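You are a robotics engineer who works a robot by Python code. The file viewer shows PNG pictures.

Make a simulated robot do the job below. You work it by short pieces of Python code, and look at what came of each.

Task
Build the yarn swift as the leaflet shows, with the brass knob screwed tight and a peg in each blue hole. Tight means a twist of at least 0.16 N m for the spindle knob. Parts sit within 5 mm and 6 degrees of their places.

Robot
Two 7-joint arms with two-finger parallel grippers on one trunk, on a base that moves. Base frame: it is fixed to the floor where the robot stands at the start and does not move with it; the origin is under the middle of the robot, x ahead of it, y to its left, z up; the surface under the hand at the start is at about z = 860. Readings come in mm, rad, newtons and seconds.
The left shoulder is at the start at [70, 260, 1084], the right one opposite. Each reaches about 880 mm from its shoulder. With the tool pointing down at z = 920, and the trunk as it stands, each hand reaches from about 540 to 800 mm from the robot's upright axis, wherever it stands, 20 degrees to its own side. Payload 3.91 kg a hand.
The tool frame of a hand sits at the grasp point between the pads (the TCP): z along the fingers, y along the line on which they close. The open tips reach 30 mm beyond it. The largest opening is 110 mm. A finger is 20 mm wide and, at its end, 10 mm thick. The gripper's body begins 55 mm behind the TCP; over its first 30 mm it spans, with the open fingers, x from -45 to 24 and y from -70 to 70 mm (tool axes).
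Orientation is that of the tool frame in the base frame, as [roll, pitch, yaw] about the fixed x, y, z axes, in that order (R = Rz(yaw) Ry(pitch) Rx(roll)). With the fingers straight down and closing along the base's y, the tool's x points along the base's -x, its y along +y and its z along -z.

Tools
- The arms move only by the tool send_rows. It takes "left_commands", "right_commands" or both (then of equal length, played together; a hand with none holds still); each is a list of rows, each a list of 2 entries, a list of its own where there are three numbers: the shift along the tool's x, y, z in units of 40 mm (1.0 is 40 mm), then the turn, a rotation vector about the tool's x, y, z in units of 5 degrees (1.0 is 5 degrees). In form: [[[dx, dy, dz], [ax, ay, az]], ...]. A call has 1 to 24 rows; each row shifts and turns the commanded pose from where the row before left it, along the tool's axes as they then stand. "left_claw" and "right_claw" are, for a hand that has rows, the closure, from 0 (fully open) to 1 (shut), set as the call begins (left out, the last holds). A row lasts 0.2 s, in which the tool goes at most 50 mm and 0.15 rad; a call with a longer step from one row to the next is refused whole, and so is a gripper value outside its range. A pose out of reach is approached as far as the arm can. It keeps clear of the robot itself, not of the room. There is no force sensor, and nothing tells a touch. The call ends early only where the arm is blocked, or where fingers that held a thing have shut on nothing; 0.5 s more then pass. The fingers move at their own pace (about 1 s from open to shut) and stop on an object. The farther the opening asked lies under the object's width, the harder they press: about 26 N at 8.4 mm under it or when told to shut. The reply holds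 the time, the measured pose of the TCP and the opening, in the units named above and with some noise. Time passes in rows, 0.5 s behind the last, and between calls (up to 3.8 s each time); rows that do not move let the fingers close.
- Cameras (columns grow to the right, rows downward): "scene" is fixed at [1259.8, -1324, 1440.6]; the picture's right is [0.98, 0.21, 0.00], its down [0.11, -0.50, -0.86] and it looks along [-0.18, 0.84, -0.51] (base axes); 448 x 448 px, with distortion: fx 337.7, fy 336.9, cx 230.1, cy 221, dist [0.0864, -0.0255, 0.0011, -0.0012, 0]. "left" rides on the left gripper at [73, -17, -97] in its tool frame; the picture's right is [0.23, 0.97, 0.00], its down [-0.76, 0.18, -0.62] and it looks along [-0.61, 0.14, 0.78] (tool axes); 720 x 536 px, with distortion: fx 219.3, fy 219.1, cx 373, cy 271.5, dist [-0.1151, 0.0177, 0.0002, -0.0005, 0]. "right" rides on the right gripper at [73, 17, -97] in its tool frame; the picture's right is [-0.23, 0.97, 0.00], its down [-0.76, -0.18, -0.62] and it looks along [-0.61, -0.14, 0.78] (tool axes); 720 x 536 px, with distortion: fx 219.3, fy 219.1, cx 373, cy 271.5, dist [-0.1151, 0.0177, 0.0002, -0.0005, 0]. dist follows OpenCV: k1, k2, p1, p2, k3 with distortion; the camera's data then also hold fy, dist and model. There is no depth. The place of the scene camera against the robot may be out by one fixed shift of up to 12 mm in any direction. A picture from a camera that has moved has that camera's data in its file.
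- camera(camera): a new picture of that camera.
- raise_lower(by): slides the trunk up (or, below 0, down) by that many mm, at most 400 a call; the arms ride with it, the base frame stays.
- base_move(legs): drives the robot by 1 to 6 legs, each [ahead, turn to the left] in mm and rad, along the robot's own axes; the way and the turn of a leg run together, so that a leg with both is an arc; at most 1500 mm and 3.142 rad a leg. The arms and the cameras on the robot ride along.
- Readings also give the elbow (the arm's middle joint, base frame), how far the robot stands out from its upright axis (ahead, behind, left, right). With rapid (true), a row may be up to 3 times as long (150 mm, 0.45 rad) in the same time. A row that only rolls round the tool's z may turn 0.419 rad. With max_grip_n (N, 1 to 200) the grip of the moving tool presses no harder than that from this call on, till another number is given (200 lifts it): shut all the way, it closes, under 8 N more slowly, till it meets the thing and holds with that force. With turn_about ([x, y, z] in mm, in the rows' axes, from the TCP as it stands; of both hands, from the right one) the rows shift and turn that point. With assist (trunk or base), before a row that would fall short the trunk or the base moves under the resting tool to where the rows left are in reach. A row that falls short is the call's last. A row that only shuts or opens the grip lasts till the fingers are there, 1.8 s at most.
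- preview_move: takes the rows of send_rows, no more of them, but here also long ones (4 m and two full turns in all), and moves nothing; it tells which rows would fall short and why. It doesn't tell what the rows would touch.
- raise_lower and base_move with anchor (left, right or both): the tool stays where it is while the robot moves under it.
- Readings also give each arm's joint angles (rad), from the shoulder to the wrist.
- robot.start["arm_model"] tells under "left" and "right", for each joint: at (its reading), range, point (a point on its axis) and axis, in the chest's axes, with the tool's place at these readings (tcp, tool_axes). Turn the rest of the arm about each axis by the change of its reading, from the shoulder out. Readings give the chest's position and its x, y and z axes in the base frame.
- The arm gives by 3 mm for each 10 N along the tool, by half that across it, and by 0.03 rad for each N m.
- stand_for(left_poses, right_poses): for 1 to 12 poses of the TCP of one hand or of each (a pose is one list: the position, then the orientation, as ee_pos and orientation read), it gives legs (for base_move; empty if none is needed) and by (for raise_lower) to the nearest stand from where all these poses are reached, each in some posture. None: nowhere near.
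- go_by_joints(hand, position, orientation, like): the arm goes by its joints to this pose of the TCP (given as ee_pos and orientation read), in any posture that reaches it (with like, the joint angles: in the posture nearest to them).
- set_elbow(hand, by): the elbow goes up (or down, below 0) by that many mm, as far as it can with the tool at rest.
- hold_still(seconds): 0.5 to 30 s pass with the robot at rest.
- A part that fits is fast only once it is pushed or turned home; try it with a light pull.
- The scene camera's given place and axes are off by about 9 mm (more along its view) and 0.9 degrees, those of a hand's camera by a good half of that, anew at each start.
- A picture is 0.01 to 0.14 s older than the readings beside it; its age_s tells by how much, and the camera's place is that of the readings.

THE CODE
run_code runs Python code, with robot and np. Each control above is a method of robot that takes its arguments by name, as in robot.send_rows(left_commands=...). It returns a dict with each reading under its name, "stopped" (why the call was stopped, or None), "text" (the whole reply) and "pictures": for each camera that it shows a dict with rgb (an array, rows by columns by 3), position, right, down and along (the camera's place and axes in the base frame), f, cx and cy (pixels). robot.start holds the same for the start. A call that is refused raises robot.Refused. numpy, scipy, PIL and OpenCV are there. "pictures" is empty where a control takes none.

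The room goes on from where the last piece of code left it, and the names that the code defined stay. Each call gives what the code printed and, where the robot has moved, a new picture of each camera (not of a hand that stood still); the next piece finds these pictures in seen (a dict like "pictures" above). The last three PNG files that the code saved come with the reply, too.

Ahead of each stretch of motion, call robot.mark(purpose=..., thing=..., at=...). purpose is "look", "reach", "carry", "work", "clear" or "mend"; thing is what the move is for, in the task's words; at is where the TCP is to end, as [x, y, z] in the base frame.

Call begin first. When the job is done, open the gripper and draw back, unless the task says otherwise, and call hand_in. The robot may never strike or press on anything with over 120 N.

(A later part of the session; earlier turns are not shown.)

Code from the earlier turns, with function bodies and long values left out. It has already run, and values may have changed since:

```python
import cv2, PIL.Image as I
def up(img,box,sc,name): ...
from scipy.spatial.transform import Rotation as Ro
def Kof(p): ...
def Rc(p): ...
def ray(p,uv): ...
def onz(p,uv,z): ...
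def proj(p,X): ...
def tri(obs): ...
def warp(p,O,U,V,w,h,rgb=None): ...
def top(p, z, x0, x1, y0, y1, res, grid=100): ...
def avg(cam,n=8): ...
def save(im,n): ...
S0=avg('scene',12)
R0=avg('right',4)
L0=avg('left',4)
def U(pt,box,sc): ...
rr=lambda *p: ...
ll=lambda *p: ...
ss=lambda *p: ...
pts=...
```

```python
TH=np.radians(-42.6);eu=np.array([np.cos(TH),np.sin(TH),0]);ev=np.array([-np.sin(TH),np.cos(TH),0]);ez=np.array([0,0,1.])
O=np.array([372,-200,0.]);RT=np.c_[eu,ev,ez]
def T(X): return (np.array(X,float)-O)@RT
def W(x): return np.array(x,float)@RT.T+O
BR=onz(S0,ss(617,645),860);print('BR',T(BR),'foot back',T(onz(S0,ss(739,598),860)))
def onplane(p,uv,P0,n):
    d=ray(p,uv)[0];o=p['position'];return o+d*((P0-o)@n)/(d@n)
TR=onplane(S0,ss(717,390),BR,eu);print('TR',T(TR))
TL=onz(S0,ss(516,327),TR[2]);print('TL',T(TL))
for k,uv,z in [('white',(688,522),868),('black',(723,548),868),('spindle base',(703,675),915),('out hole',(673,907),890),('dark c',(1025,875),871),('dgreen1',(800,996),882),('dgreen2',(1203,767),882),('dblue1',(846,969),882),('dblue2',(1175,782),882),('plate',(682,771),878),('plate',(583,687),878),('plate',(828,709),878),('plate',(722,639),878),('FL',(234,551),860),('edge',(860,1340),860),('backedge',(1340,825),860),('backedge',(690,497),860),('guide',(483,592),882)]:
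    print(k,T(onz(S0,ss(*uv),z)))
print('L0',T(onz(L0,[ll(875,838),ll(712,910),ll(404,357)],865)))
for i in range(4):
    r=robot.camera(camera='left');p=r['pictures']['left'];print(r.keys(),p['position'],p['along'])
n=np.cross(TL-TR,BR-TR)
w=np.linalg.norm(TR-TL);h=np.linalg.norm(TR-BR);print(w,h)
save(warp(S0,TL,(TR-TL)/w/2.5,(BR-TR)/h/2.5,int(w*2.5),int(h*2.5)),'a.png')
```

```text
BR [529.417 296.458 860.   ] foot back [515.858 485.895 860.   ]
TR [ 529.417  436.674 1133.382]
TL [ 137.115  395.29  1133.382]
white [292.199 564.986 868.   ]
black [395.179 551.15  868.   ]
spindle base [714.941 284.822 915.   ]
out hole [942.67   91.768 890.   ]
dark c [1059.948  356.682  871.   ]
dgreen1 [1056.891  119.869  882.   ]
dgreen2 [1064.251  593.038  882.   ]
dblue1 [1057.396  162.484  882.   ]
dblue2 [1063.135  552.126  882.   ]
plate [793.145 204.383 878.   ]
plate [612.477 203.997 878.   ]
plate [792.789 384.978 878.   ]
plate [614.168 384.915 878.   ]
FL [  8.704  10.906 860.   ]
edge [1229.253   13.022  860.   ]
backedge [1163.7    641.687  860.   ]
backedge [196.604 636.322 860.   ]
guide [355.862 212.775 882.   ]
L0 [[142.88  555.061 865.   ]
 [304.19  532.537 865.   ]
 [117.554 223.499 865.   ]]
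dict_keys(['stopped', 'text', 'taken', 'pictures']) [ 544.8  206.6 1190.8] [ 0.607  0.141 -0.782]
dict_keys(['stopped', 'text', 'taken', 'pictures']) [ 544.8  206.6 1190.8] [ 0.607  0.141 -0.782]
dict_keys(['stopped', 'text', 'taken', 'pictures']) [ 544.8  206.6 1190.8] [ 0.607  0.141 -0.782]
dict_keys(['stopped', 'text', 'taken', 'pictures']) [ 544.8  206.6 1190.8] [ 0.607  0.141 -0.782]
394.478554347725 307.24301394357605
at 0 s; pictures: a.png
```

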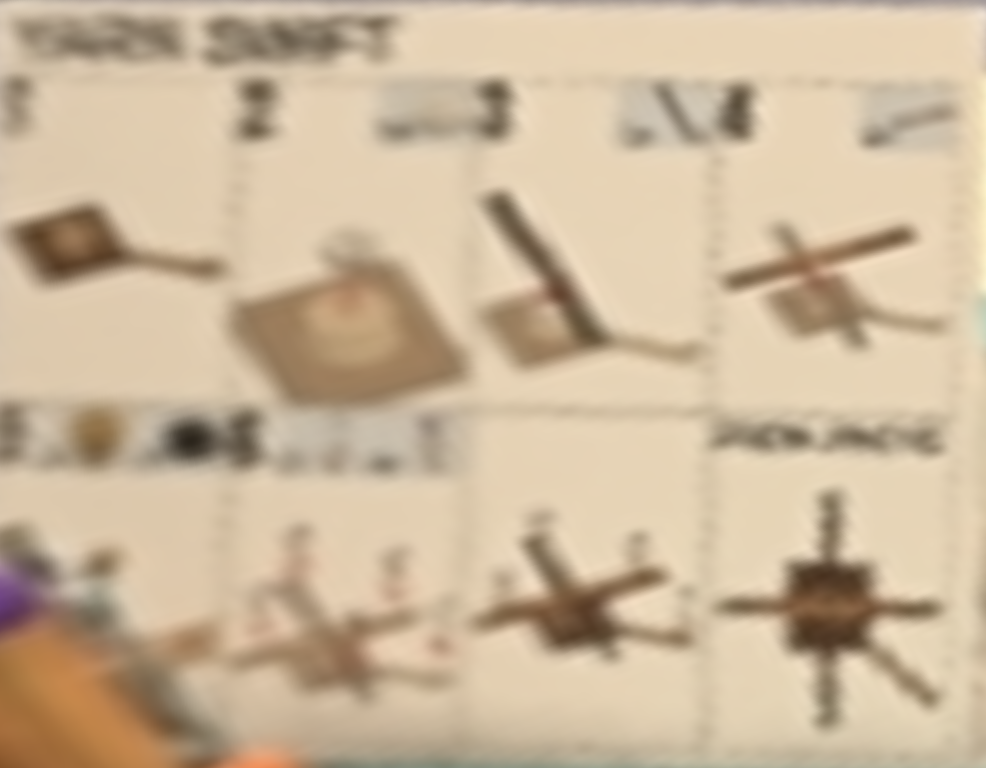

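```python
AM=robot.start['arm_model']
def fk(h,q,full=False):
    m=AM[h];R=np.eye(3);t=np.zeros(3);P=[];A=[]
    for i in range(7):
        a=np.array(m['axis'][i]);a/=np.linalg.norm(a);p=np.array(m['point'][i])
        P.append(R@p+t);A.append(R@a)
        Ri=cv2.Rodrigues(a*(q[i]-m['at'][i]))[0]
        t=t+R@(p-Ri@p);R=R@Ri
    tcp=R@np.array(m['tcp'])+t;Rt=R@np.array(m['tool_axes']).T
    return (tcp,Rt,np.array(P),np.array(A)) if full else (tcp,Rt)
for h in('left','right'):
    print(*fk(h,np.zeros(7),True),sep='\n')
im=cv2.resize(S0['rgb'],None,fx=3,fy=3,interpolation=cv2.INTER_CUBIC).copy()
def draw(im,p,X,sc=3,box=(0,0),col=(255,0,0),r=1):
    for uv in np.atleast_2d(proj(p,X)):
        if np.all(np.isfinite(uv)): cv2.circle(im,tuple(int(round(16*a)) for a in (uv-np.array(box[:2])+.5)*sc-.5),r*16,col,-1,cv2.LINE_AA,4)
a=np.linspace(0,2*np.pi,90)
for z,r_,c in[(0,284,(255,0,0)),(250,250,(0,255,0))]:
    draw(im,S0,np.c_[r_*np.cos(a),r_*np.sin(a),a*0+z],col=c)
draw(im,S0,[[0,0,z] for z in range(0,1500,50)],col=(255,255,0),r=2)
for h in('left','right'):
    t,R,P,A=fk(h,AM[h]['at'],True);draw(im,S0,np.r_[P,[t]]+[0,0,1084],col=(0,255,255),r=3)
save(cv2.resize(im[:1100,:600],None,fx=1.3,fy=1.3),'a.png')
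for z in(250,300):print(z,onz(S0,[ss(62,800),ss(133,808),ss(195,755)],z))
```

```text
[  69.995  260.165 -877.92 ]
[[-1. -0.  0.]
 [-0.  1. -0.]
 [-0. -0. -1.]]
[[  69.8    187.9      0.1  ]
 [  69.805  260.2      0.088]
 [  69.766  260.248 -113.4  ]
 [ 100.805  260.337 -378.279]
 [  69.828  260.208 -610.392]
 [  69.813  260.144 -687.92 ]
 [  69.91   260.176 -742.92 ]]
[[ 0. -1.  0.]
 [ 1. -0.  0.]
 [-0.  0.  1.]
 [ 0. -1.  0.]
 [ 1.  0.  0.]
 [ 0. -1.  0.]
 [-0.  0.  1.]]
[  70.097 -260.054 -877.977]
[[-1.  0.  0.]
 [ 0.  1.  0.]
 [-0.  0. -1.]]
[[  69.8   -187.7      0.1  ]
 [  69.794 -260.1      0.112]
 [  69.889 -260.073 -113.378]
 [ 100.955 -259.949 -378.271]
 [  70.008 -260.028 -610.388]
 [  70.054 -259.989 -687.977]
 [  70.067 -260.002 -742.977]]
[[ 0. -1.  0.]
 [-1. -0. -0.]
 [ 0.  0. -1.]
 [-0. -1. -0.]
 [-1.  0. -0.]
 [-0. -1. -0.]
 [ 0.  0. -1.]]
250 [[-185.21   -75.578  250.   ]
 [ -45.957  -72.254  250.   ]
 [ -40.369   96.37   250.   ]]
300 [[-124.526 -128.006  300.   ]
 [   8.879 -124.822  300.   ]
 [  14.232   36.721  300.   ]]
at 0 s; pictures: a.png
```

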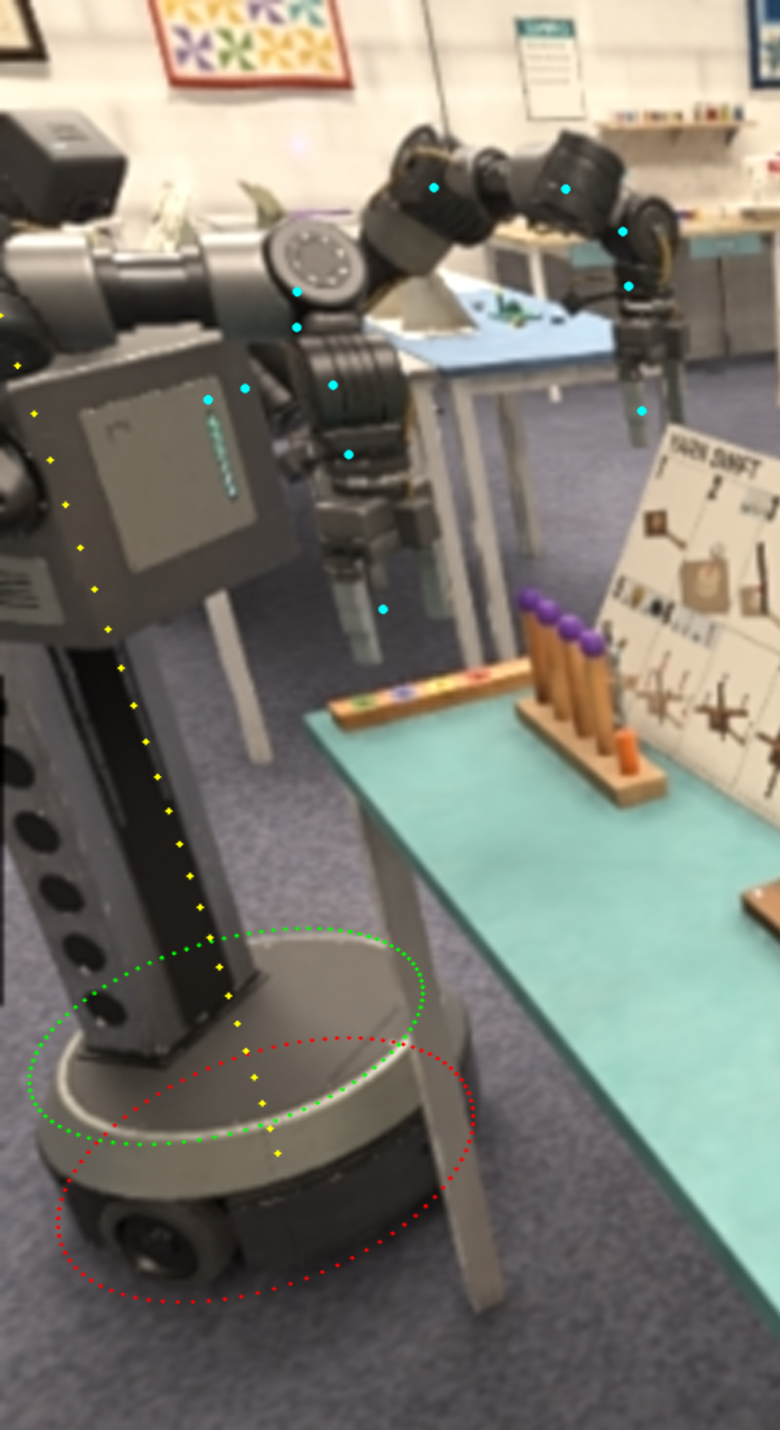

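```python
from scipy.optimize import least_squares
LIM=np.array(AM['left']['range'])
def Rz(a): return Ro.from_euler('z',a).as_matrix()
def down(yaw_deg,frame='T'):
    # tool down, tool +x (camera side) pointing at yaw_deg in table frame
    a=np.radians(yaw_deg);x=np.array([np.cos(a),np.sin(a),0]);z=np.array([0,0,-1.]);return np.c_[x,np.cross(z,x),z]
def ik(h,p,R,q0,it=60):
    q=np.array(q0,float)
    for _ in range(it):
        t,Rt,P,A=fk(h,q,True)
        e=np.r_[(p-t)/300,cv2.Rodrigues(R@Rt.T)[0].ravel()]
        if np.linalg.norm(e)<2e-3: return q
        J=np.r_[np.cross(A,t-P).T/300,A.T]
        free=np.ones(7,bool)
        for k in range(3):
            Jf=J*free;dq=Jf.T@np.linalg.solve(Jf@Jf.T+2e-3*np.eye(6),e)
            bad=((q<=LIM[:,0]+.011)&(dq<0))|((q>=LIM[:,1]-.011)&(dq>0))
            if not bad.any():break
            free&=~bad
        dq*=min(1,.4/np.abs(dq).max());q=np.clip(q+dq,LIM[:,0]+.01,LIM[:,1]-.01)
    return None
def tochest(st,p,R):
    Rb=Rz(np.radians(st[2]));return Rb.T@(np.array(p)-[st[0],st[1],st[3]]),Rb.T@R
def armpts(h,st,q):
    t,R,P,A=fk(h,q,True);Rb=Rz(np.radians(st[2]));return np.r_[P,[t]]@Rb.T+[st[0],st[1],st[3]]
LTOP=np.linspace([105,370,1138],[525,432,1138],30)
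def clear(P):
    X=np.concatenate([np.linspace(P[i],P[i+1],12) for i in range(1,6)])
    return np.linalg.norm(X[:,None]-LTOP,axis=2).min()
rng=np.random.default_rng(0)
def sols(h,st,p,R,n=25):
    pc,Rc_=tochest(st,p,R);out=[]
    for i in range(n):
        q0=np.array(AM[h]['at'])+rng.normal(0,.7,7) if i%2 else rng.uniform(LIM[:,0],LIM[:,1])
        q=ik(h,pc,Rc_,np.clip(q0,LIM[:,0],LIM[:,1]),40)
        if q is not None: out.append(q)
    return out
import time;t0=time.time()
for st in[(560,-80,90,1420),(560,-80,90,1330),(530,-170,55,1400),(500,-130,65,1400)]:
    for nm,p in[('white',(305,540,892)),('black',(410,530,892)),('knob',(143,555,900))]:
        ss_=sols('left',st,p,down(-90))
        if not ss_: print(st,nm,None);continue
        c=[clear(armpts('left',st,q)) for q in ss_];q=ss_[int(np.argmax(c))]
        print(st,nm,len(ss_),round(min(c)),round(max(c)),q,armpts('left',st,q)[3].round())
print(time.time()-t0)
```

```text
(560, -80, 90, 1420) white 16 86 91 [ 1.343  0.145 -2.504  0.802 -0.648  0.409  2.547] [ 263.  352. 1311.]
code8:21: RuntimeWarning: divide by zero encountered in scalar divide
  dq*=min(1,.4/np.abs(dq).max());q=np.clip(q+dq,LIM[:,0]+.01,LIM[:,1]-.01)
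(560, -80, 90, 1420) black 13 4 77 [ 1.251 -0.006 -2.186  0.646 -0.929  0.249  2.409] [ 328.  343. 1284.]
(560, -80, 90, 1420) knob 17 5 89 [ 1.249  0.295 -2.556  0.452 -0.611  0.674  2.26 ] [ 206.  330. 1280.]
(560, -80, 90, 1330) white 17 38 96 [ 1.575  0.235 -2.471  1.122 -0.724  0.351  2.615] [ 230.  362. 1308.]
(560, -80, 90, 1330) black 16 41 82 [ 1.499  0.096 -2.243  1.052 -0.93   0.251  2.636] [ 288.  366. 1284.]
(560, -80, 90, 1330) knob 16 18 105 [ 1.548  0.114  2.556  0.897  0.696  0.525 -2.843] [ 240.  363. 1296.]
(530, -170, 55, 1400) white 15 35 114 [ 1.415  0.949 -2.455  1.188 -0.575  0.234  2.592] [ 246.  395. 1340.]
(530, -170, 55, 1400) black 13 64 100 [ 1.173  0.871 -1.805  1.144 -0.976 -0.019  2.48 ] [ 275.  390. 1290.]
(530, -170, 55, 1400) knob 16 4 121 [ 1.323  1.099 -2.552  0.911 -0.42   0.501  2.388] [ 188.  369. 1329.]
(500, -130, 65, 1400) white 16 37 120 [ 1.411  0.711 -2.35   1.216 -0.691  0.154  2.637] [ 209.  407. 1331.]
(500, -130, 65, 1400) black 14 41 104 [ 1.303  0.567 -2.036  1.137 -0.925  0.032  2.643] [ 265.  408. 1298.]
(500, -130, 65, 1400) knob 15 30 135 [ 1.431  0.902 -2.537  1.07  -0.528  0.352  2.426] [ 137.  384. 1340.]
1.4668314456939697
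at 0 s; pictures: none, as the robot has not moved
```

```python
from scipy.spatial.transform import Slerp
from scipy.ndimage import gaussian_filter1d
last=dict(robot.start)
def upd(r):
    last.update({k:v for k,v in r.items() if k!='pictures'});return r
def pose(h,r=None):
    r=r or last
    return T(r[h+'_ee_pos']),RT.T@Ro.from_euler('xyz',r[h+'_orientation']).as_matrix()
def stand(r=None):
    r=r or last;c=T(r['chest position']);ax=RT.T@np.array(r['chest axes'][0])
    return np.array([c[0],c[1],np.degrees(np.arctan2(ax[1],ax[0])),c[2]])
def path(p0,R0_,wps,v=40,w=0.12,rnd=25,nmin=2):
    Ps=[np.array(p0,float)]+[np.array(a,float) for a,_ in wps];Rs=[R0_]
    for _,b in wps: Rs.append(Rs[-1] if b is None else b)
    Rs=Ro.from_matrix(np.array(Rs))
    L=[max(np.linalg.norm(Ps[i+1]-Ps[i])/v,(Rs[i].inv()*Rs[i+1]).magnitude()/w,1e-4) for i in range(len(wps))]
    s=np.r_[0,np.cumsum(L)];N=600;t=np.linspace(0,s[-1],N)
    P=np.c_[[np.interp(t,s,np.array(Ps)[:,k]) for k in range(3)]].T
    if len(wps)>1 and rnd:
        sg=min(rnd/v/s[-1]*N,N/5);E=np.r_[2*P[0]-P[:0:-1],P,2*P[-1]-P[-2::-1]]
        P=gaussian_filter1d(E,sg,axis=0)[N-1:2*N-1]
    n=max(nmin,int(np.ceil(s[-1]+1.0)));wt=np.ones(n)
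    if n>2: wt[0]=wt[-1]=.5
    ts=np.minimum(np.cumsum(wt)/wt.sum()*s[-1],s[-1])
    return np.c_[[np.interp(ts,t,P[:,k]) for k in range(3)]].T,Slerp(s,Rs)(ts).as_matrix()
def torows(p,R,P,Rs):
    rows=[]
    for a,b in zip(P,Rs):
        rows.append([(R.T@(a-p)/40).tolist(),(np.degrees(Ro.from_matrix(R.T@b).as_rotvec())/5).tolist()]);p,R=a,b
    return rows
def plan(h,wps,**k):
    p,R=pose(h);return torows(p,R,*path(p,R,wps,**k))
def show(h):
    p,R=pose(h);print(h,'p',p.round(1),'yaw',round(np.degrees(np.arctan2(R[1,0],R[0,0])),2),'z',R[:,2].round(4),'open',last[h+'_opening'],'q',last[h+'_joint angles'],'elb',T(last[h+'_elbow']).round(),'stand',stand().round(1),'t',last['time_s'],'stopped',last['stopped'])
def send(h,rows,claw=None,**kw):
    for i in range(0,len(rows),24):
        a={h+'_commands':rows[i:i+24]}
        if claw is not None:a[h+'_claw']=claw
        r=upd(robot.send_rows(**a,**kw))
        if r['stopped']: print(r['text']);break
    show(h);return r
def go(h,wps,claw=None,kw={},**k): return send(h,plan(h,wps,**k),claw,**kw)
def prev(h,wps,**k):
    rows=plan(h,wps,**k);r=robot.preview_move(**{h+'_commands':rows[:24]});print(len(rows),r['text']);return r
def cl(op): return float(np.clip(1-op/110,0,1))
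def mark(purpose,thing,at): robot.mark(purpose=purpose,thing=thing,at=W(at).round(1).tolist())
SN={}
def snap(h,name,n=4):
    p=avg(h,n);p['hand']=h;p['read']=dict(last);SN[name]=p;return p
for nm,p,h in(('R0',R0,'right'),('L0',L0,'left')): p['hand']=h;p['read']=dict(last);SN[nm]=p
Rl=Rz(np.radians(8))@Ro.from_euler('x',35,degrees=True).as_matrix()@down(-90+13)
pl=np.array([345,140,1170])-Rl@[73,17,-97];print(pl,Rl)
p,R=pose('right');mid=Slerp([0,1],Ro.from_matrix([R,Rl]))(.5).as_matrix()
wp=[([270,130,1115],mid),(pl,Rl)]
r=prev('right',wp);print(r)
```

```text
[ 328.853  255.916 1133.534] [[ 0.334 -0.939 -0.08 ]
 [-0.759 -0.318  0.568]
 [-0.559 -0.129 -0.819]]
13 right hand would fall short: row 13 (row 13: joint 3 at its end (1 is at the shoulder); short by 12.0 mm and 0.052 rad; another posture of the arm reaches the last pose; with assist the robot looks for a place from which the rows are in reach)
{'stopped': None, 'text': 'right hand would fall short: row 13 (row 13: joint 3 at its end (1 is at the shoulder); short by 12.0 mm and 0.052 rad; another posture of the arm reaches the last pose; with assist the robot looks for a place from which the rows are in reach)', 'right hand would fall short': 'row 13 (row 13: joint 3 at its end (1 is at the shoulder); short by 12.0 mm and 0.052 rad; another posture of the arm reaches the last pose; with assist the robot looks for a place from which the rows are in reach)', 'pictures': {}}
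at 0 s; pictures: scene
```

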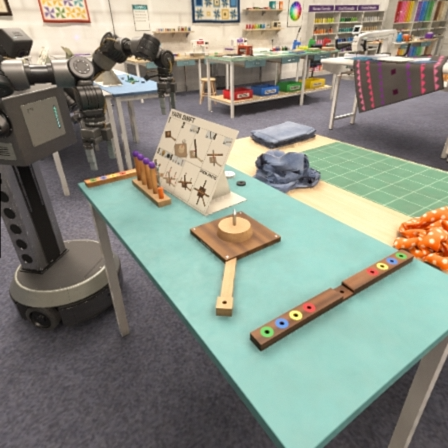

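```python
CAM={'right':(np.array([73,17,-97.]),np.array([[-.228,.9736,0],[-.7625,-.1785,-.6219],[-.6055,-.1418,.7831]])),
     'left':(np.array([73,-17,-97.]),np.array([[.228,.9736,0],[-.7625,.1785,-.6219],[-.6055,.1418,.7831]]))}
def vcam(h,p,R):
    c=dict(R0 if h=='right' else L0);t,A=CAM[h];c['position']=p+R@t
    c['right'],c['down'],c['along']=A@R.T;return c
LF=np.array([[110,375,1135],[525,432,1135],[540,290,860],[120,235,860]])
out=np.concatenate([np.linspace(LF[i],LF[(i+1)%4],20) for i in range(4)])
ims=[];cands=[]
for cp,tilt,yaw in[([310,140,1160],30,-95),([290,140,1160],25,-100),([300,150,1150],30,-110),([330,140,1160],30,-85)]:
    Rl=Ro.from_euler('x',tilt,degrees=True).as_matrix()@down(yaw);pl=np.array(cp)-Rl@[73,17,-97]
    im=R0['rgb'].copy();draw(im,vcam('right',pl,Rl),out,1,r=2);ims.append(im)
    mid=Slerp([0,1],Ro.from_matrix([R,Rl]))(.5).as_matrix();wp=[([250,130,1105],mid),(pl,Rl)];cands.append(wp)
    print(pl);prev('right',wp)
save(np.vstack([np.hstack(ims[:2]),np.hstack(ims[2:])]),'a.png')
```

```text
[ 333.298  250.196 1111.616]
9 right hand would fall short: row 9 (row 9: joint 3 at its end (1 is at the shoulder); short by 18.0 mm and 0.052 rad; another posture of the arm reaches the last pose; with assist the robot looks for a place from which the rows are in reach)
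[ 319.418  243.474 1101.223]
8 right hand would fall short: row 7, 8 (row 7: joint 3 at its end (1 is at the shoulder); short by 8.0 mm and 0.017 rad; another posture of the arm reaches the last pose; with assist the robot looks for a place from which the rows are in reach)
[ 340.942  252.872 1097.387]
8 right hand would fall short: row 8 (row 8: joint 3 at its end (1 is at the shoulder); short by 20.0 mm and 0.035 rad; another posture of the arm reaches the last pose; with assist the robot looks for a place from which the rows are in reach)
[ 340.573  252.762 1113.097]
10 right hand would fall short: row 9, 10 (row 9: joint 3 at its end (1 is at the shoulder); short by 12.0 mm and 0.035 rad; another posture of the arm reaches the last pose; with assist the robot looks for a place from which the rows are in reach)
at 0 s; pictures: scene, a.png
```

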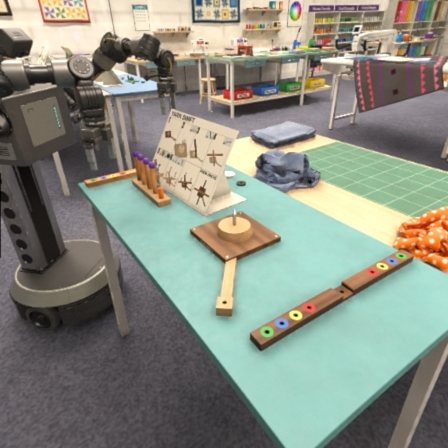

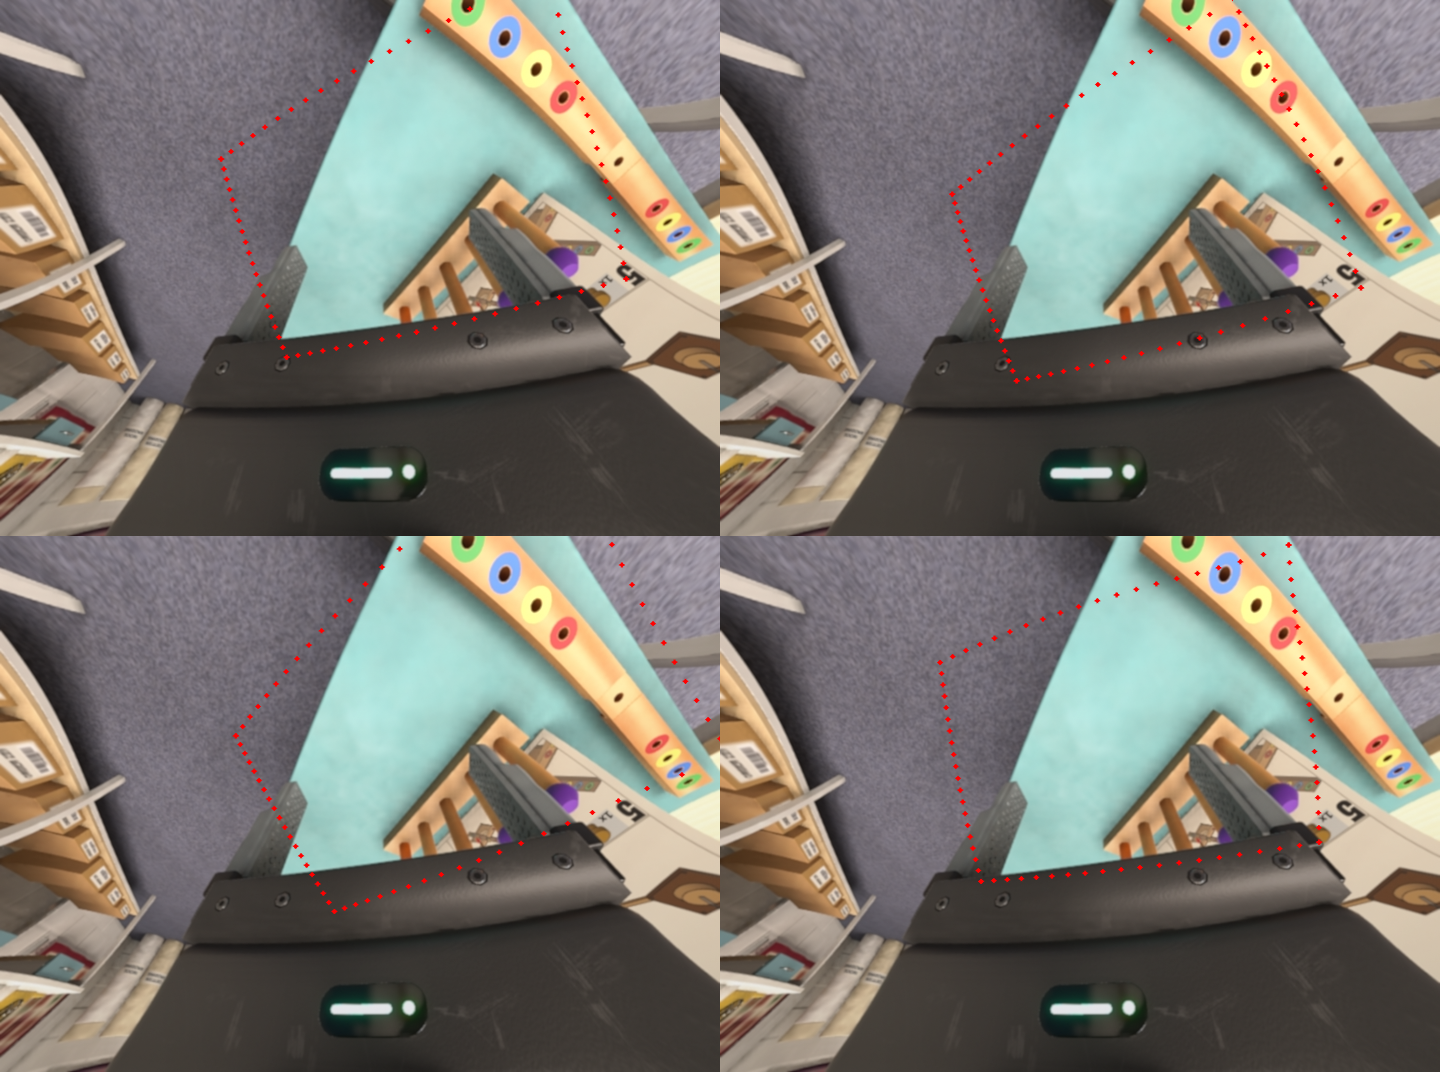

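```python
def tiltR(deg,dirdeg): # tool z leans toward table direction dirdeg
    a=np.radians(dirdeg);return Ro.from_rotvec(np.radians(deg)*np.array([np.sin(a),-np.cos(a),0])).as_matrix()
ims=[];cands=[]
for cp,tilt,td,yaw in[([280,115,1160],30,90,-90),([280,120,1160],30,75,-90),([260,120,1170],30,85,-95),([290,110,1160],32,85,-85)]:
    Rl=tiltR(tilt,td)@down(yaw);pl=np.array(cp)-Rl@[73,17,-97]
    im=R0['rgb'].copy();draw(im,vcam('right',pl,Rl),out,1,r=2);ims.append(im)
    mid=Slerp([0,1],Ro.from_matrix([R,Rl]))(.5).as_matrix();wp=[([245,125,1100],mid),(pl,Rl)];cands.append(wp)
    print(pl);prev('right',wp)
save(np.vstack([np.hstack(ims[:2]),np.hstack(ims[2:])]),'a.png')
```

```text
[ 297.     226.72  1112.496]
10 every row is in reach
[ 306.955  230.153 1113.452]
10 every row is in reach
[ 286.672  229.813 1122.496]
9 every row is in reach
[ 304.062  224.081 1117.4  ]
10 every row is in reach
at 0 s; pictures: scene, a.png
```

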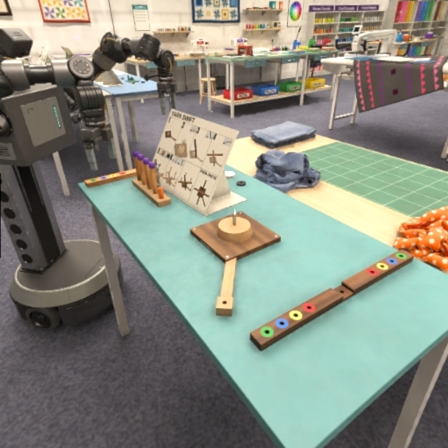

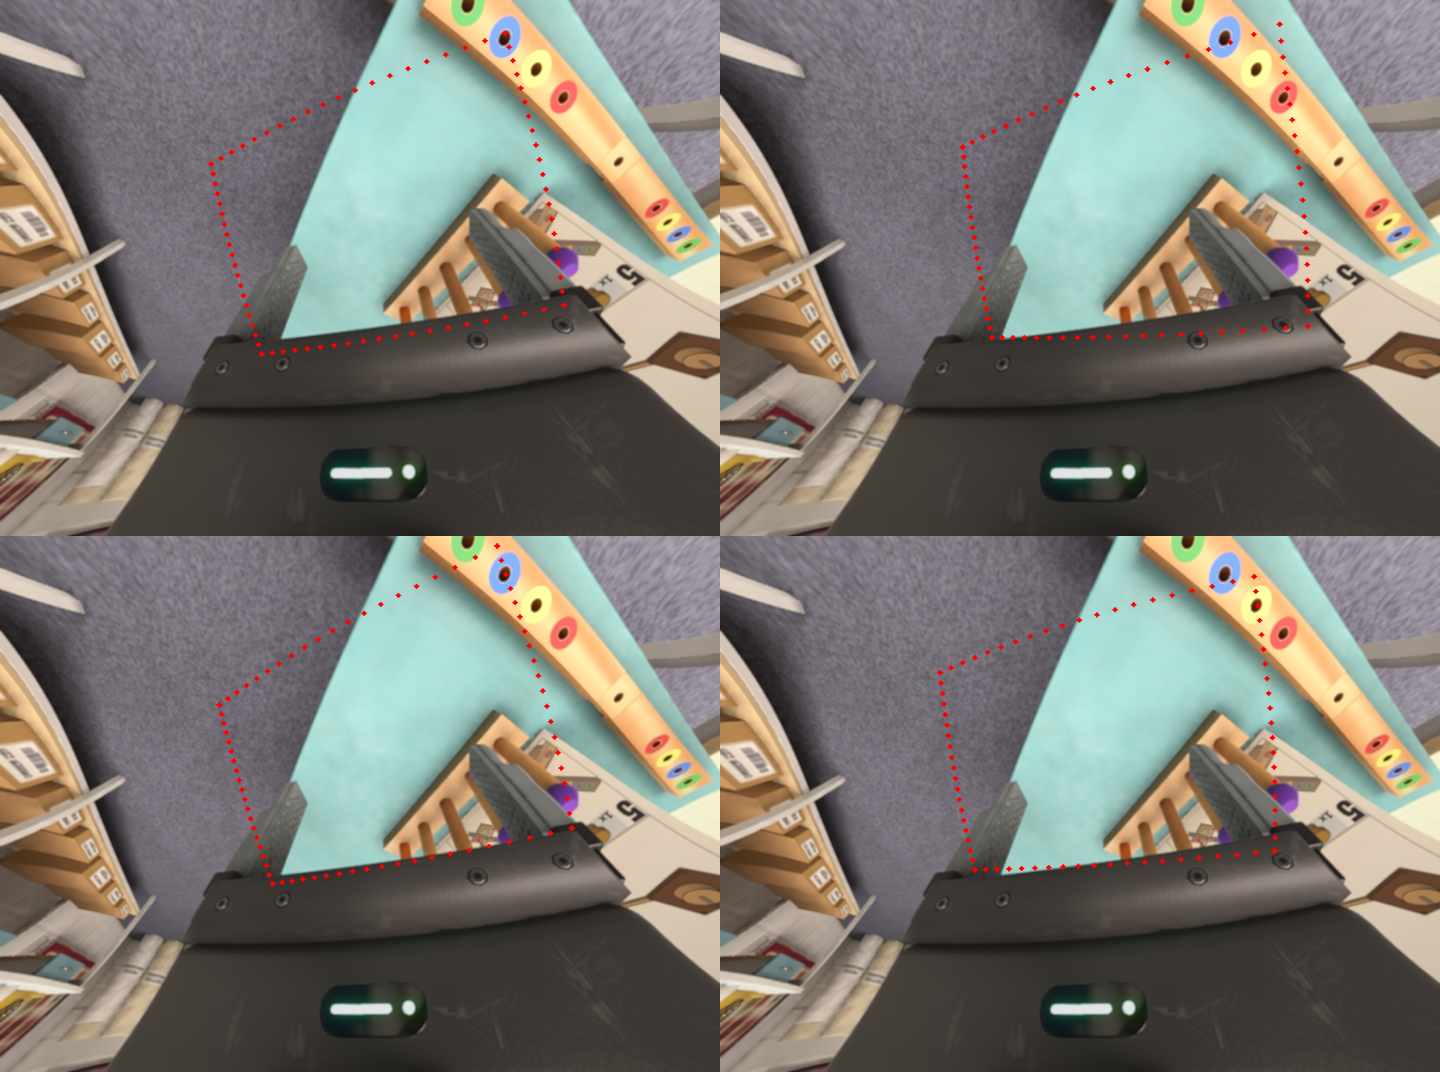

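```python
pb=onz(S0,ss(466,580),882);pt=onplane(S0,ss(456,486),pb,np.array([S0['along'][0],S0['along'][1],0]));print(T(pb),T(pt))
assert pt[2]<1055
Rl=tiltR(33,90)@down(-90);pl=np.array([280,112,1162])-Rl@[73,17,-97]
mid=Slerp([0,1],Ro.from_matrix([R,Rl]))(.5).as_matrix()
mark('look','leaflet',pl)
r=go('right',[([240,120,1105],mid),(pl,Rl)]);print(pl)
R1=snap('right','R1',8)
save(cv2.resize(R1['rgb'][0:380,180:620][::-1,::-1],None,fx=3.2,fy=3.2,interpolation=cv2.INTER_CUBIC),'a.png')
```

```text
[312.964 210.173 882.   ] [ 314.514  212.355 1005.756]
right p [ 296.   225.7 1119.6] yaw -89.93 z [-0.002  0.54  -0.841] open 110.0 q [2.157, 0.279, -2.222, 0.757, -0.946, 0.887, 1.548] elb [ 112.  -92. 1272.] stand [-409.9 -104.8   42.6 1083.7] t 2.5 stopped None
[ 297.     226.053 1120.408]
at 3 s; pictures: scene, right, a.png
```

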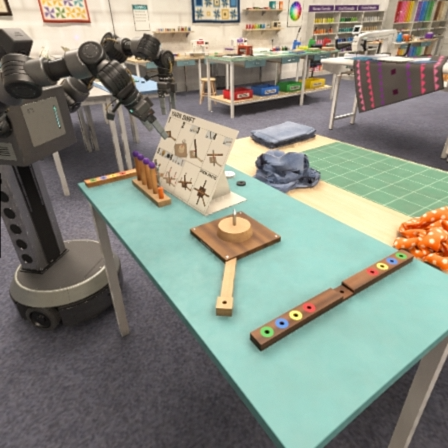

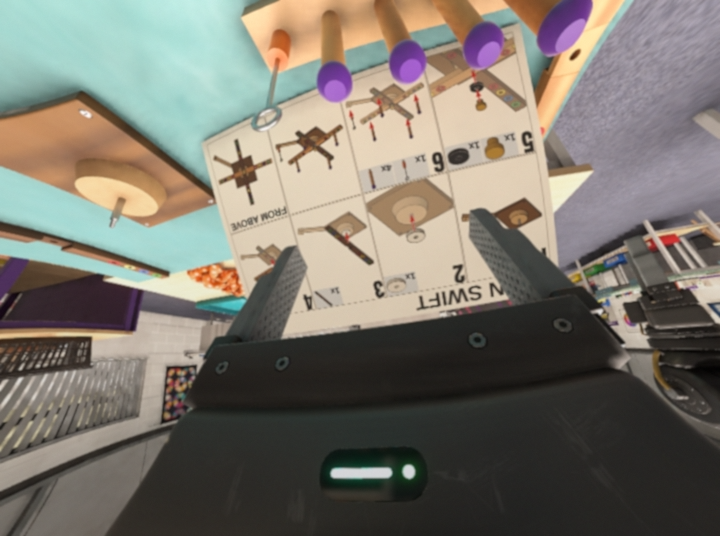

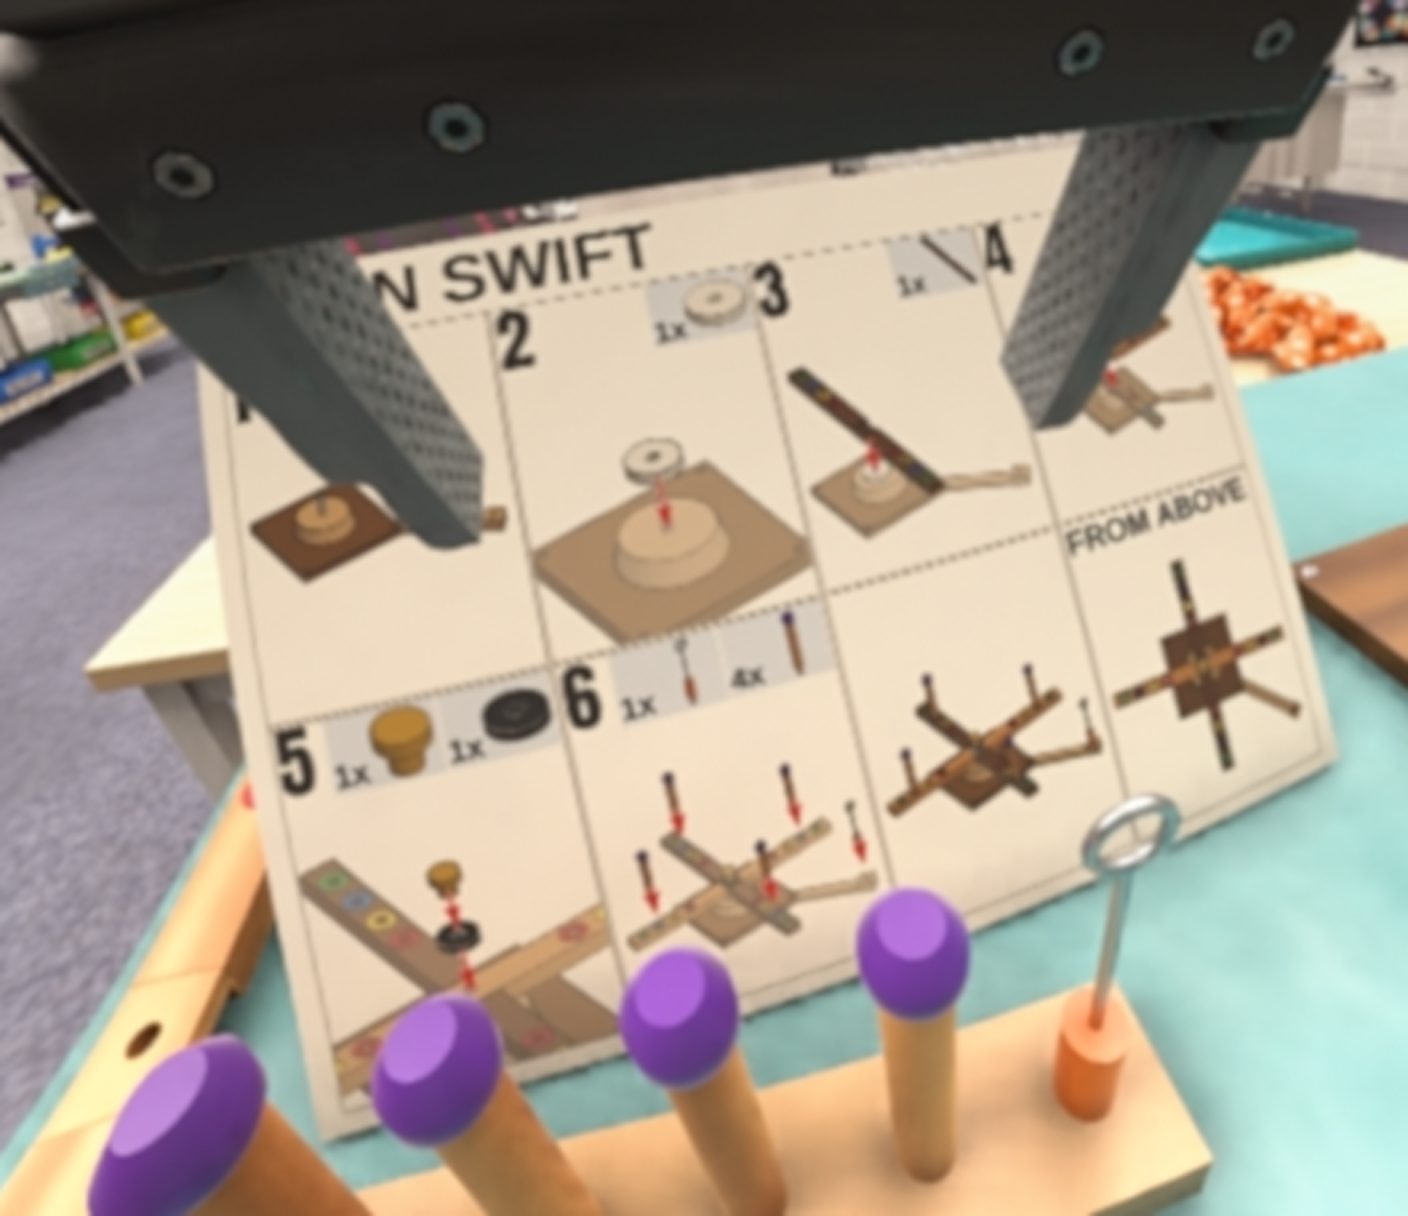

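```python
def crop(p,box,sc,name=None,flip=False):
    x0,y0,x1,y1=box;im=cv2.resize(p['rgb'][y0:y1,x0:x1],None,fx=sc,fy=sc,interpolation=cv2.INTER_CUBIC)
    if flip: im=im[::-1,::-1].copy()
    if name: save(im,name)
    return im
crop(R1,(200,70,440,220),6,'a.png',True)
f1=lambda x,y:np.array([620-(x+.5)/3.2-.5,380-(y+.5)/3.2-.5])
for k,o in {'BL':[(R1,f1(325,1142)),(R0,rr(551,578))],'BR':[(R1,f1(1338,762)),(S0,ss(617,645))],'c':[(R1,f1(143,1040)),(R0,rr(776,484))],
 'spindle':[(R1,(120,199)),(S0,ss(703,675))],'tip':[(R1,(111,227)),(S0,ss(704,626))],'T':[(R1,f1(650,225)),(S0,ss(586,358))]}.items():
    X,e=tri(o);print(k,T(X),e)
crop(R1,(0,0,400,300),3.5,'b.png')
crop(R1,(300,0,640,130),4,'c.png')
```

```text
BL [112.493 235.658 880.58 ] [2.2428184502241613, 2.0300487482108207]
BR [535.445 282.967 858.956] [8.235508872477626, 3.14058548887119]
c [ 42.793 267.83  897.285] [1.2720207196964561, 1.736107417146234]
spindle [705.714 285.073 903.667] [5.461683767124345, 2.527723615619699]
tip [704.575 286.594 957.931] [6.243255897504689, 2.905237945031902]
T [ 272.282  422.117 1117.787] [0.39383368365269855, 0.17407831867145623]
at 3 s; pictures: a.png, b.png, c.png
```

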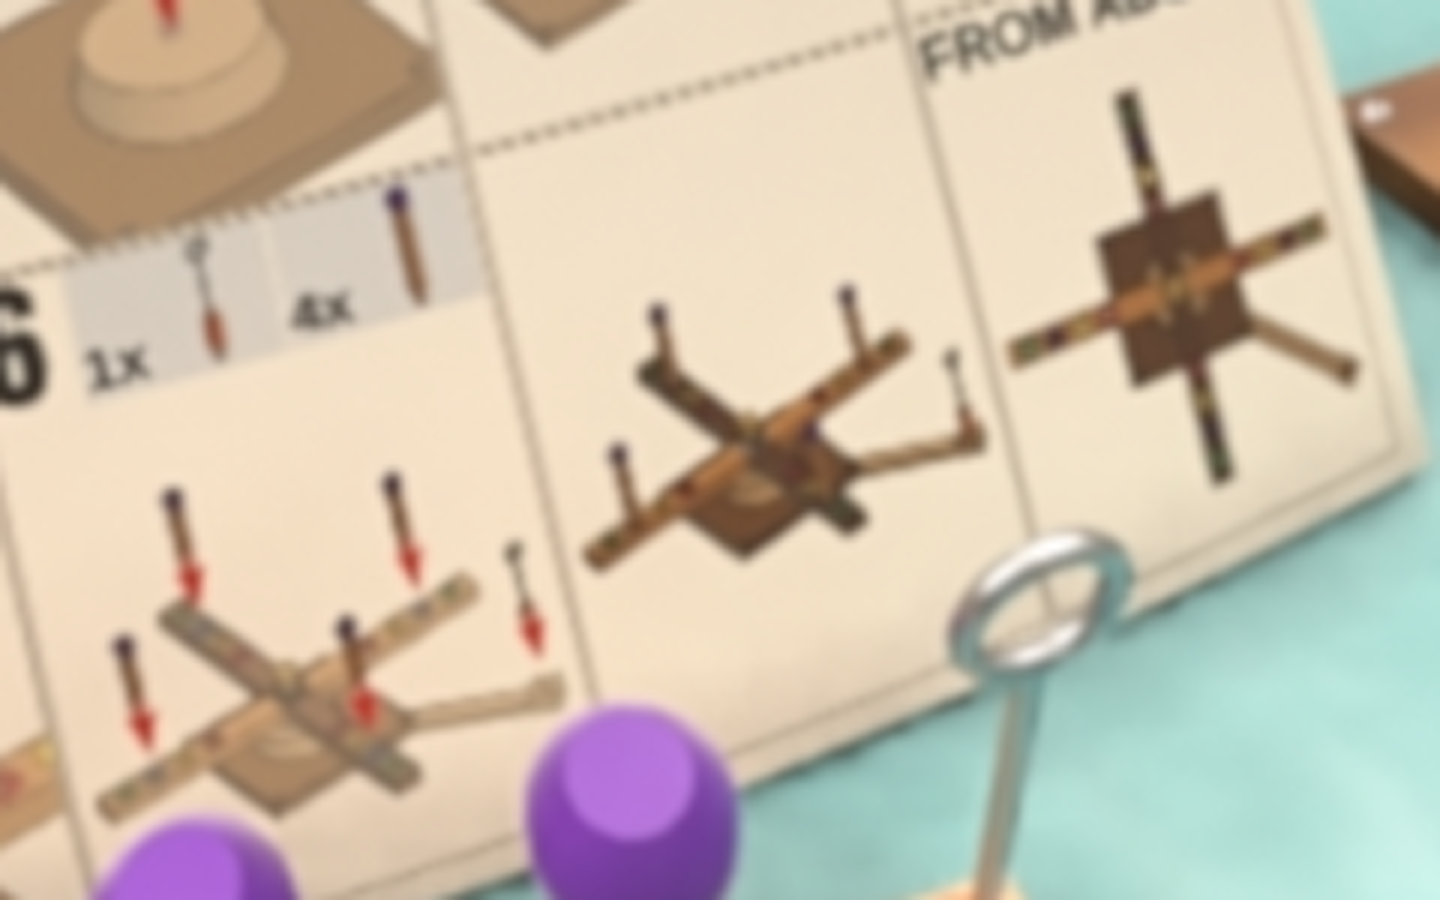

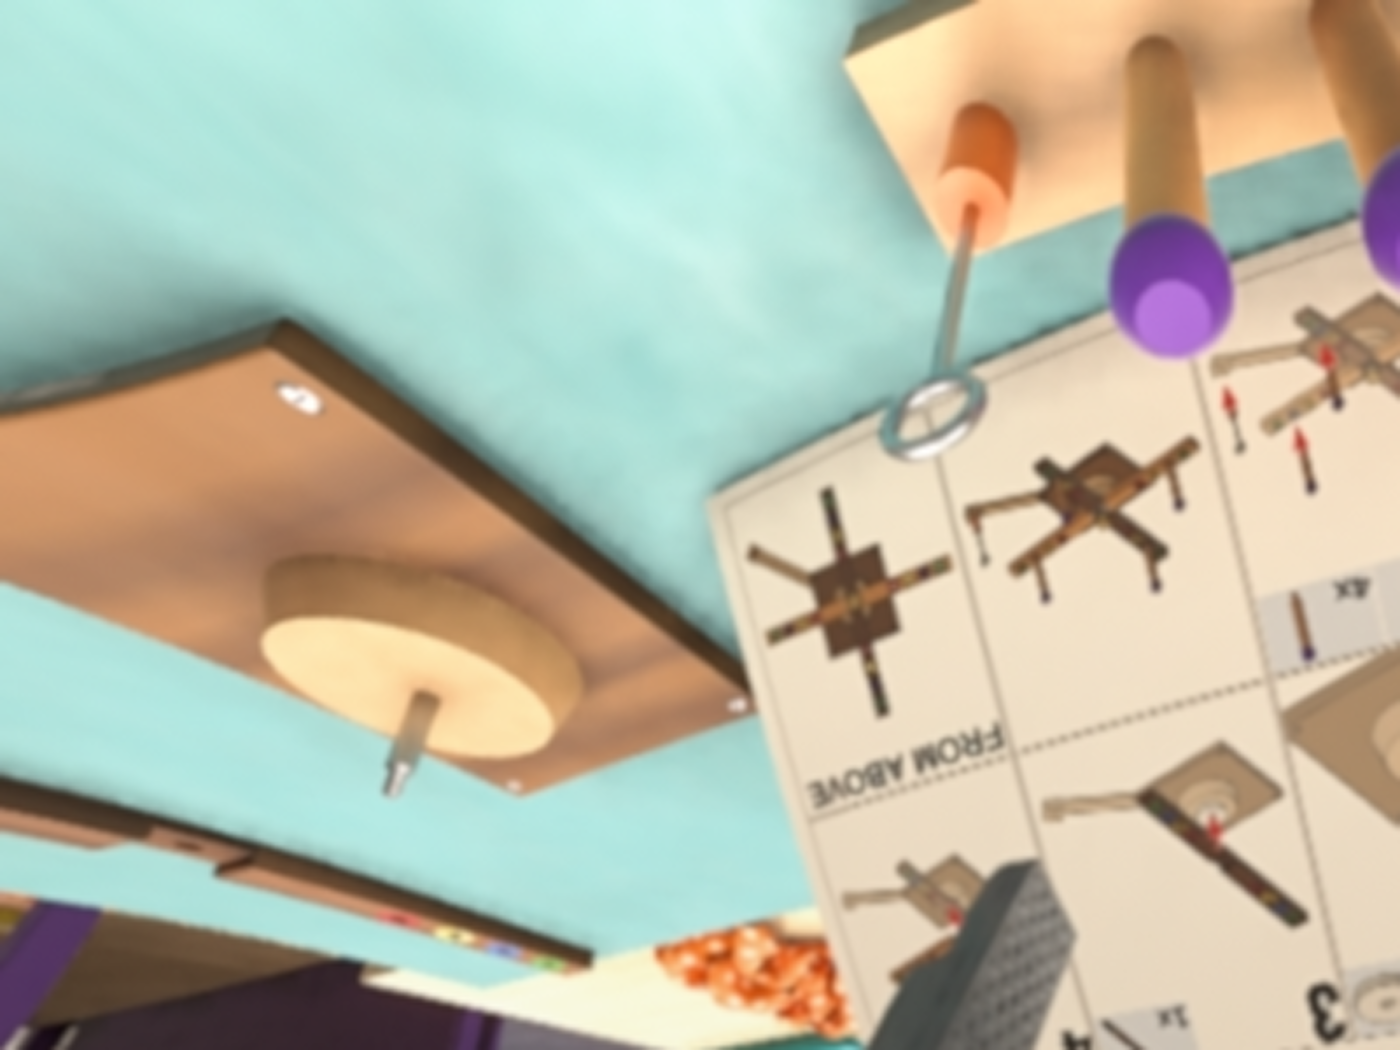

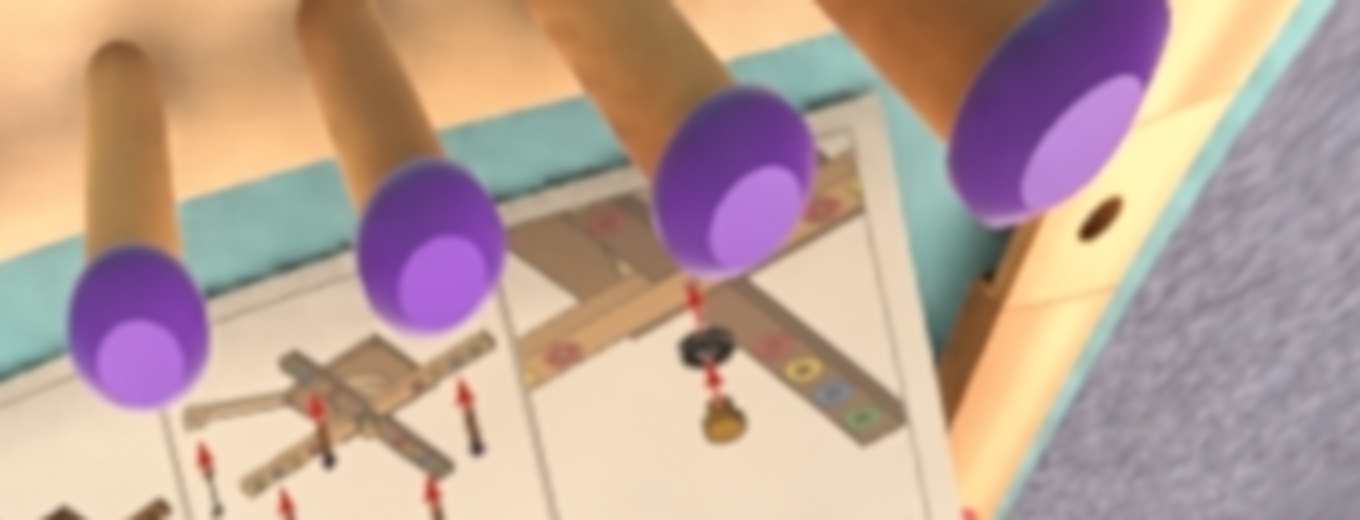

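```python
X,e=tri([(L0,ll(5,1085)),(S0,ss(516,327))]);print('TL',T(X),e)
X,e=tri([(L0,ll(712,910)),(S0,ss(688,521))]);print('white',T(X),e)
print('strut',T(onplane(L0,ll(185,935),W([110,300,0]),eu)),T(onplane(L0,ll(420,840),W([105,300,0]),eu)))
print('strut S',T(onplane(S0,ss(675,510),W([530,300,0]),eu)),T(onz(S0,ss(690,573),865)))
LTOP=np.linspace([100,385,1138],[522,438,1138],30)
import warnings;warnings.simplefilter('ignore')
for st in[(530,-110,65,1400),(530,-110,65,1340),(520,-130,55,1400)]:
    print(st)
    for h,nm,p,yaw in[('left','white',(305,540,892),180),('left','white up',(305,540,1230),180),('left','black',(410,530,892),180),('left','knob',(143,555,900),180),('left','light',(35,235,892),90),('left','spin',(745,285,950),180),('left','mid',(400,220,1100),180),('right','dark',(1060,390,892),-90),('right','dspin',(705,330,950),-90)]:
        ss_=[q for q in sols(h,st,p,down(yaw),40) if q[2]<0.5]
        if not ss_: print(nm,None);continue
        c=[clear(armpts(h,st,q)) for q in ss_];q=ss_[int(np.argmax(c))]
        print(' ',nm,len(ss_),round(min(c)),round(max(c)),q,armpts(h,st,q)[3].round())
```

```text
TL [ 150.925  381.412 1132.362] [11.164634720678649, 2.0252457199940674]
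white [308.085 542.263 871.704] [5.4515576424336, 2.8663017746320376]
strut [ 110.     372.132 1102.888] [ 105.     389.208 1052.467]
strut S [ 530.     379.391 1008.144] [428.76  471.717 865.   ]
(530, -110, 65, 1400)
  white 24 50 116 [ 1.38   0.822 -2.258  1.305 -0.738  0.067  0.997] [ 200.  415. 1329.]
  white up 26 261 261 [ 2.172  0.983 -2.195  1.683 -1.43   0.305  1.056] [ 136.  372. 1516.]
  black 25 66 103 [ 1.304  0.665 -2.04   1.281 -0.906 -0.033  1.093] [ 259.  425. 1304.]
  knob 21 47 129 [ 1.446  0.978 -2.556  1.13  -0.509  0.32   0.815] [ 141.  392. 1346.]
  light 17 162 172 [ 2.202  2.33  -2.505  1.788 -1.224 -0.503 -1.565] [ -15.   17. 1234.]
  spin 26 142 267 [ 1.663 -0.358 -2.556  1.495 -0.559  0.151  2.326] [ 606.  317. 1407.]
mid None
  dark 5 485 528 [ 1.027  0.069 -0.156  0.154 -0.415 -1.141 -0.033] [ 958.  142. 1231.]
  dspin 30 212 213 [ 1.151 -0.089 -1.556  1.187 -1.455 -0.406  2.384] [ 881.  180. 1248.]
(530, -110, 65, 1340)
  white 27 55 115 [ 1.626  0.834 -2.476  1.476 -0.711  0.109  1.111] [ 195.  420. 1331.]
  white up 27 260 261 [-0.594  2.396  0.368  1.712 -1.064  0.591  1.137] [ 176.  335. 1561.]
  black 24 56 102 [ 1.461  0.716 -2.096  1.444 -0.968 -0.011  1.184] [ 244.  431. 1292.]
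  knob 24 51 126 [ 1.649  1.067 -2.556  1.273 -0.683  0.272  0.753] [ 115.  380. 1330.]
  light 14 155 169 [ 2.041  2.264 -2.337  1.956 -1.315 -0.418 -1.383] [ -34.   20. 1219.]
  spin 21 146 269 [ 1.851 -0.375 -2.556  1.626 -0.475  0.212  2.422] [ 607.  305. 1411.]
mid None
  dark 27 463 536 [ 1.195  0.108 -0.476  0.046 -0.955 -0.969  0.514] [ 972.  160. 1227.]
  dspin 21 212 213 [ 1.563 -0.14  -2.052  1.454 -1.092  0.047  2.742] [ 879.  213. 1323.]
(520, -130, 55, 1400)
  white 20 78 119 [ 1.38   1.035 -2.306  1.37  -0.669  0.061  1.014] [ 208.  424. 1339.]
  white up 27 261 261 [-0.459  2.211  0.086  1.802 -0.993  0.449  1.159] [ 174.  355. 1591.]
  black 23 101 107 [ 1.209  0.909 -1.894  1.356 -0.93  -0.093  1.065] [ 252.  430. 1300.]
  knob 22 75 131 [ 1.419  1.194 -2.556  1.157 -0.468  0.316  0.802] [ 150.  397. 1351.]
  light 21 162 172 [ 2.058  2.491 -2.35   1.747 -1.173 -0.456 -1.644] [   5.   18. 1246.]
  spin 27 131 268 [ 1.668 -0.153 -2.556  1.606 -0.569  0.066  2.355] [ 622.  338. 1411.]
mid None
dark None
  dspin 23 212 213 [ 1.296 -0.391 -1.923  0.839 -1.22  -0.029  2.23 ] [ 818.  141. 1298.]
at 3 s; pictures: none, as the robot has not moved
```

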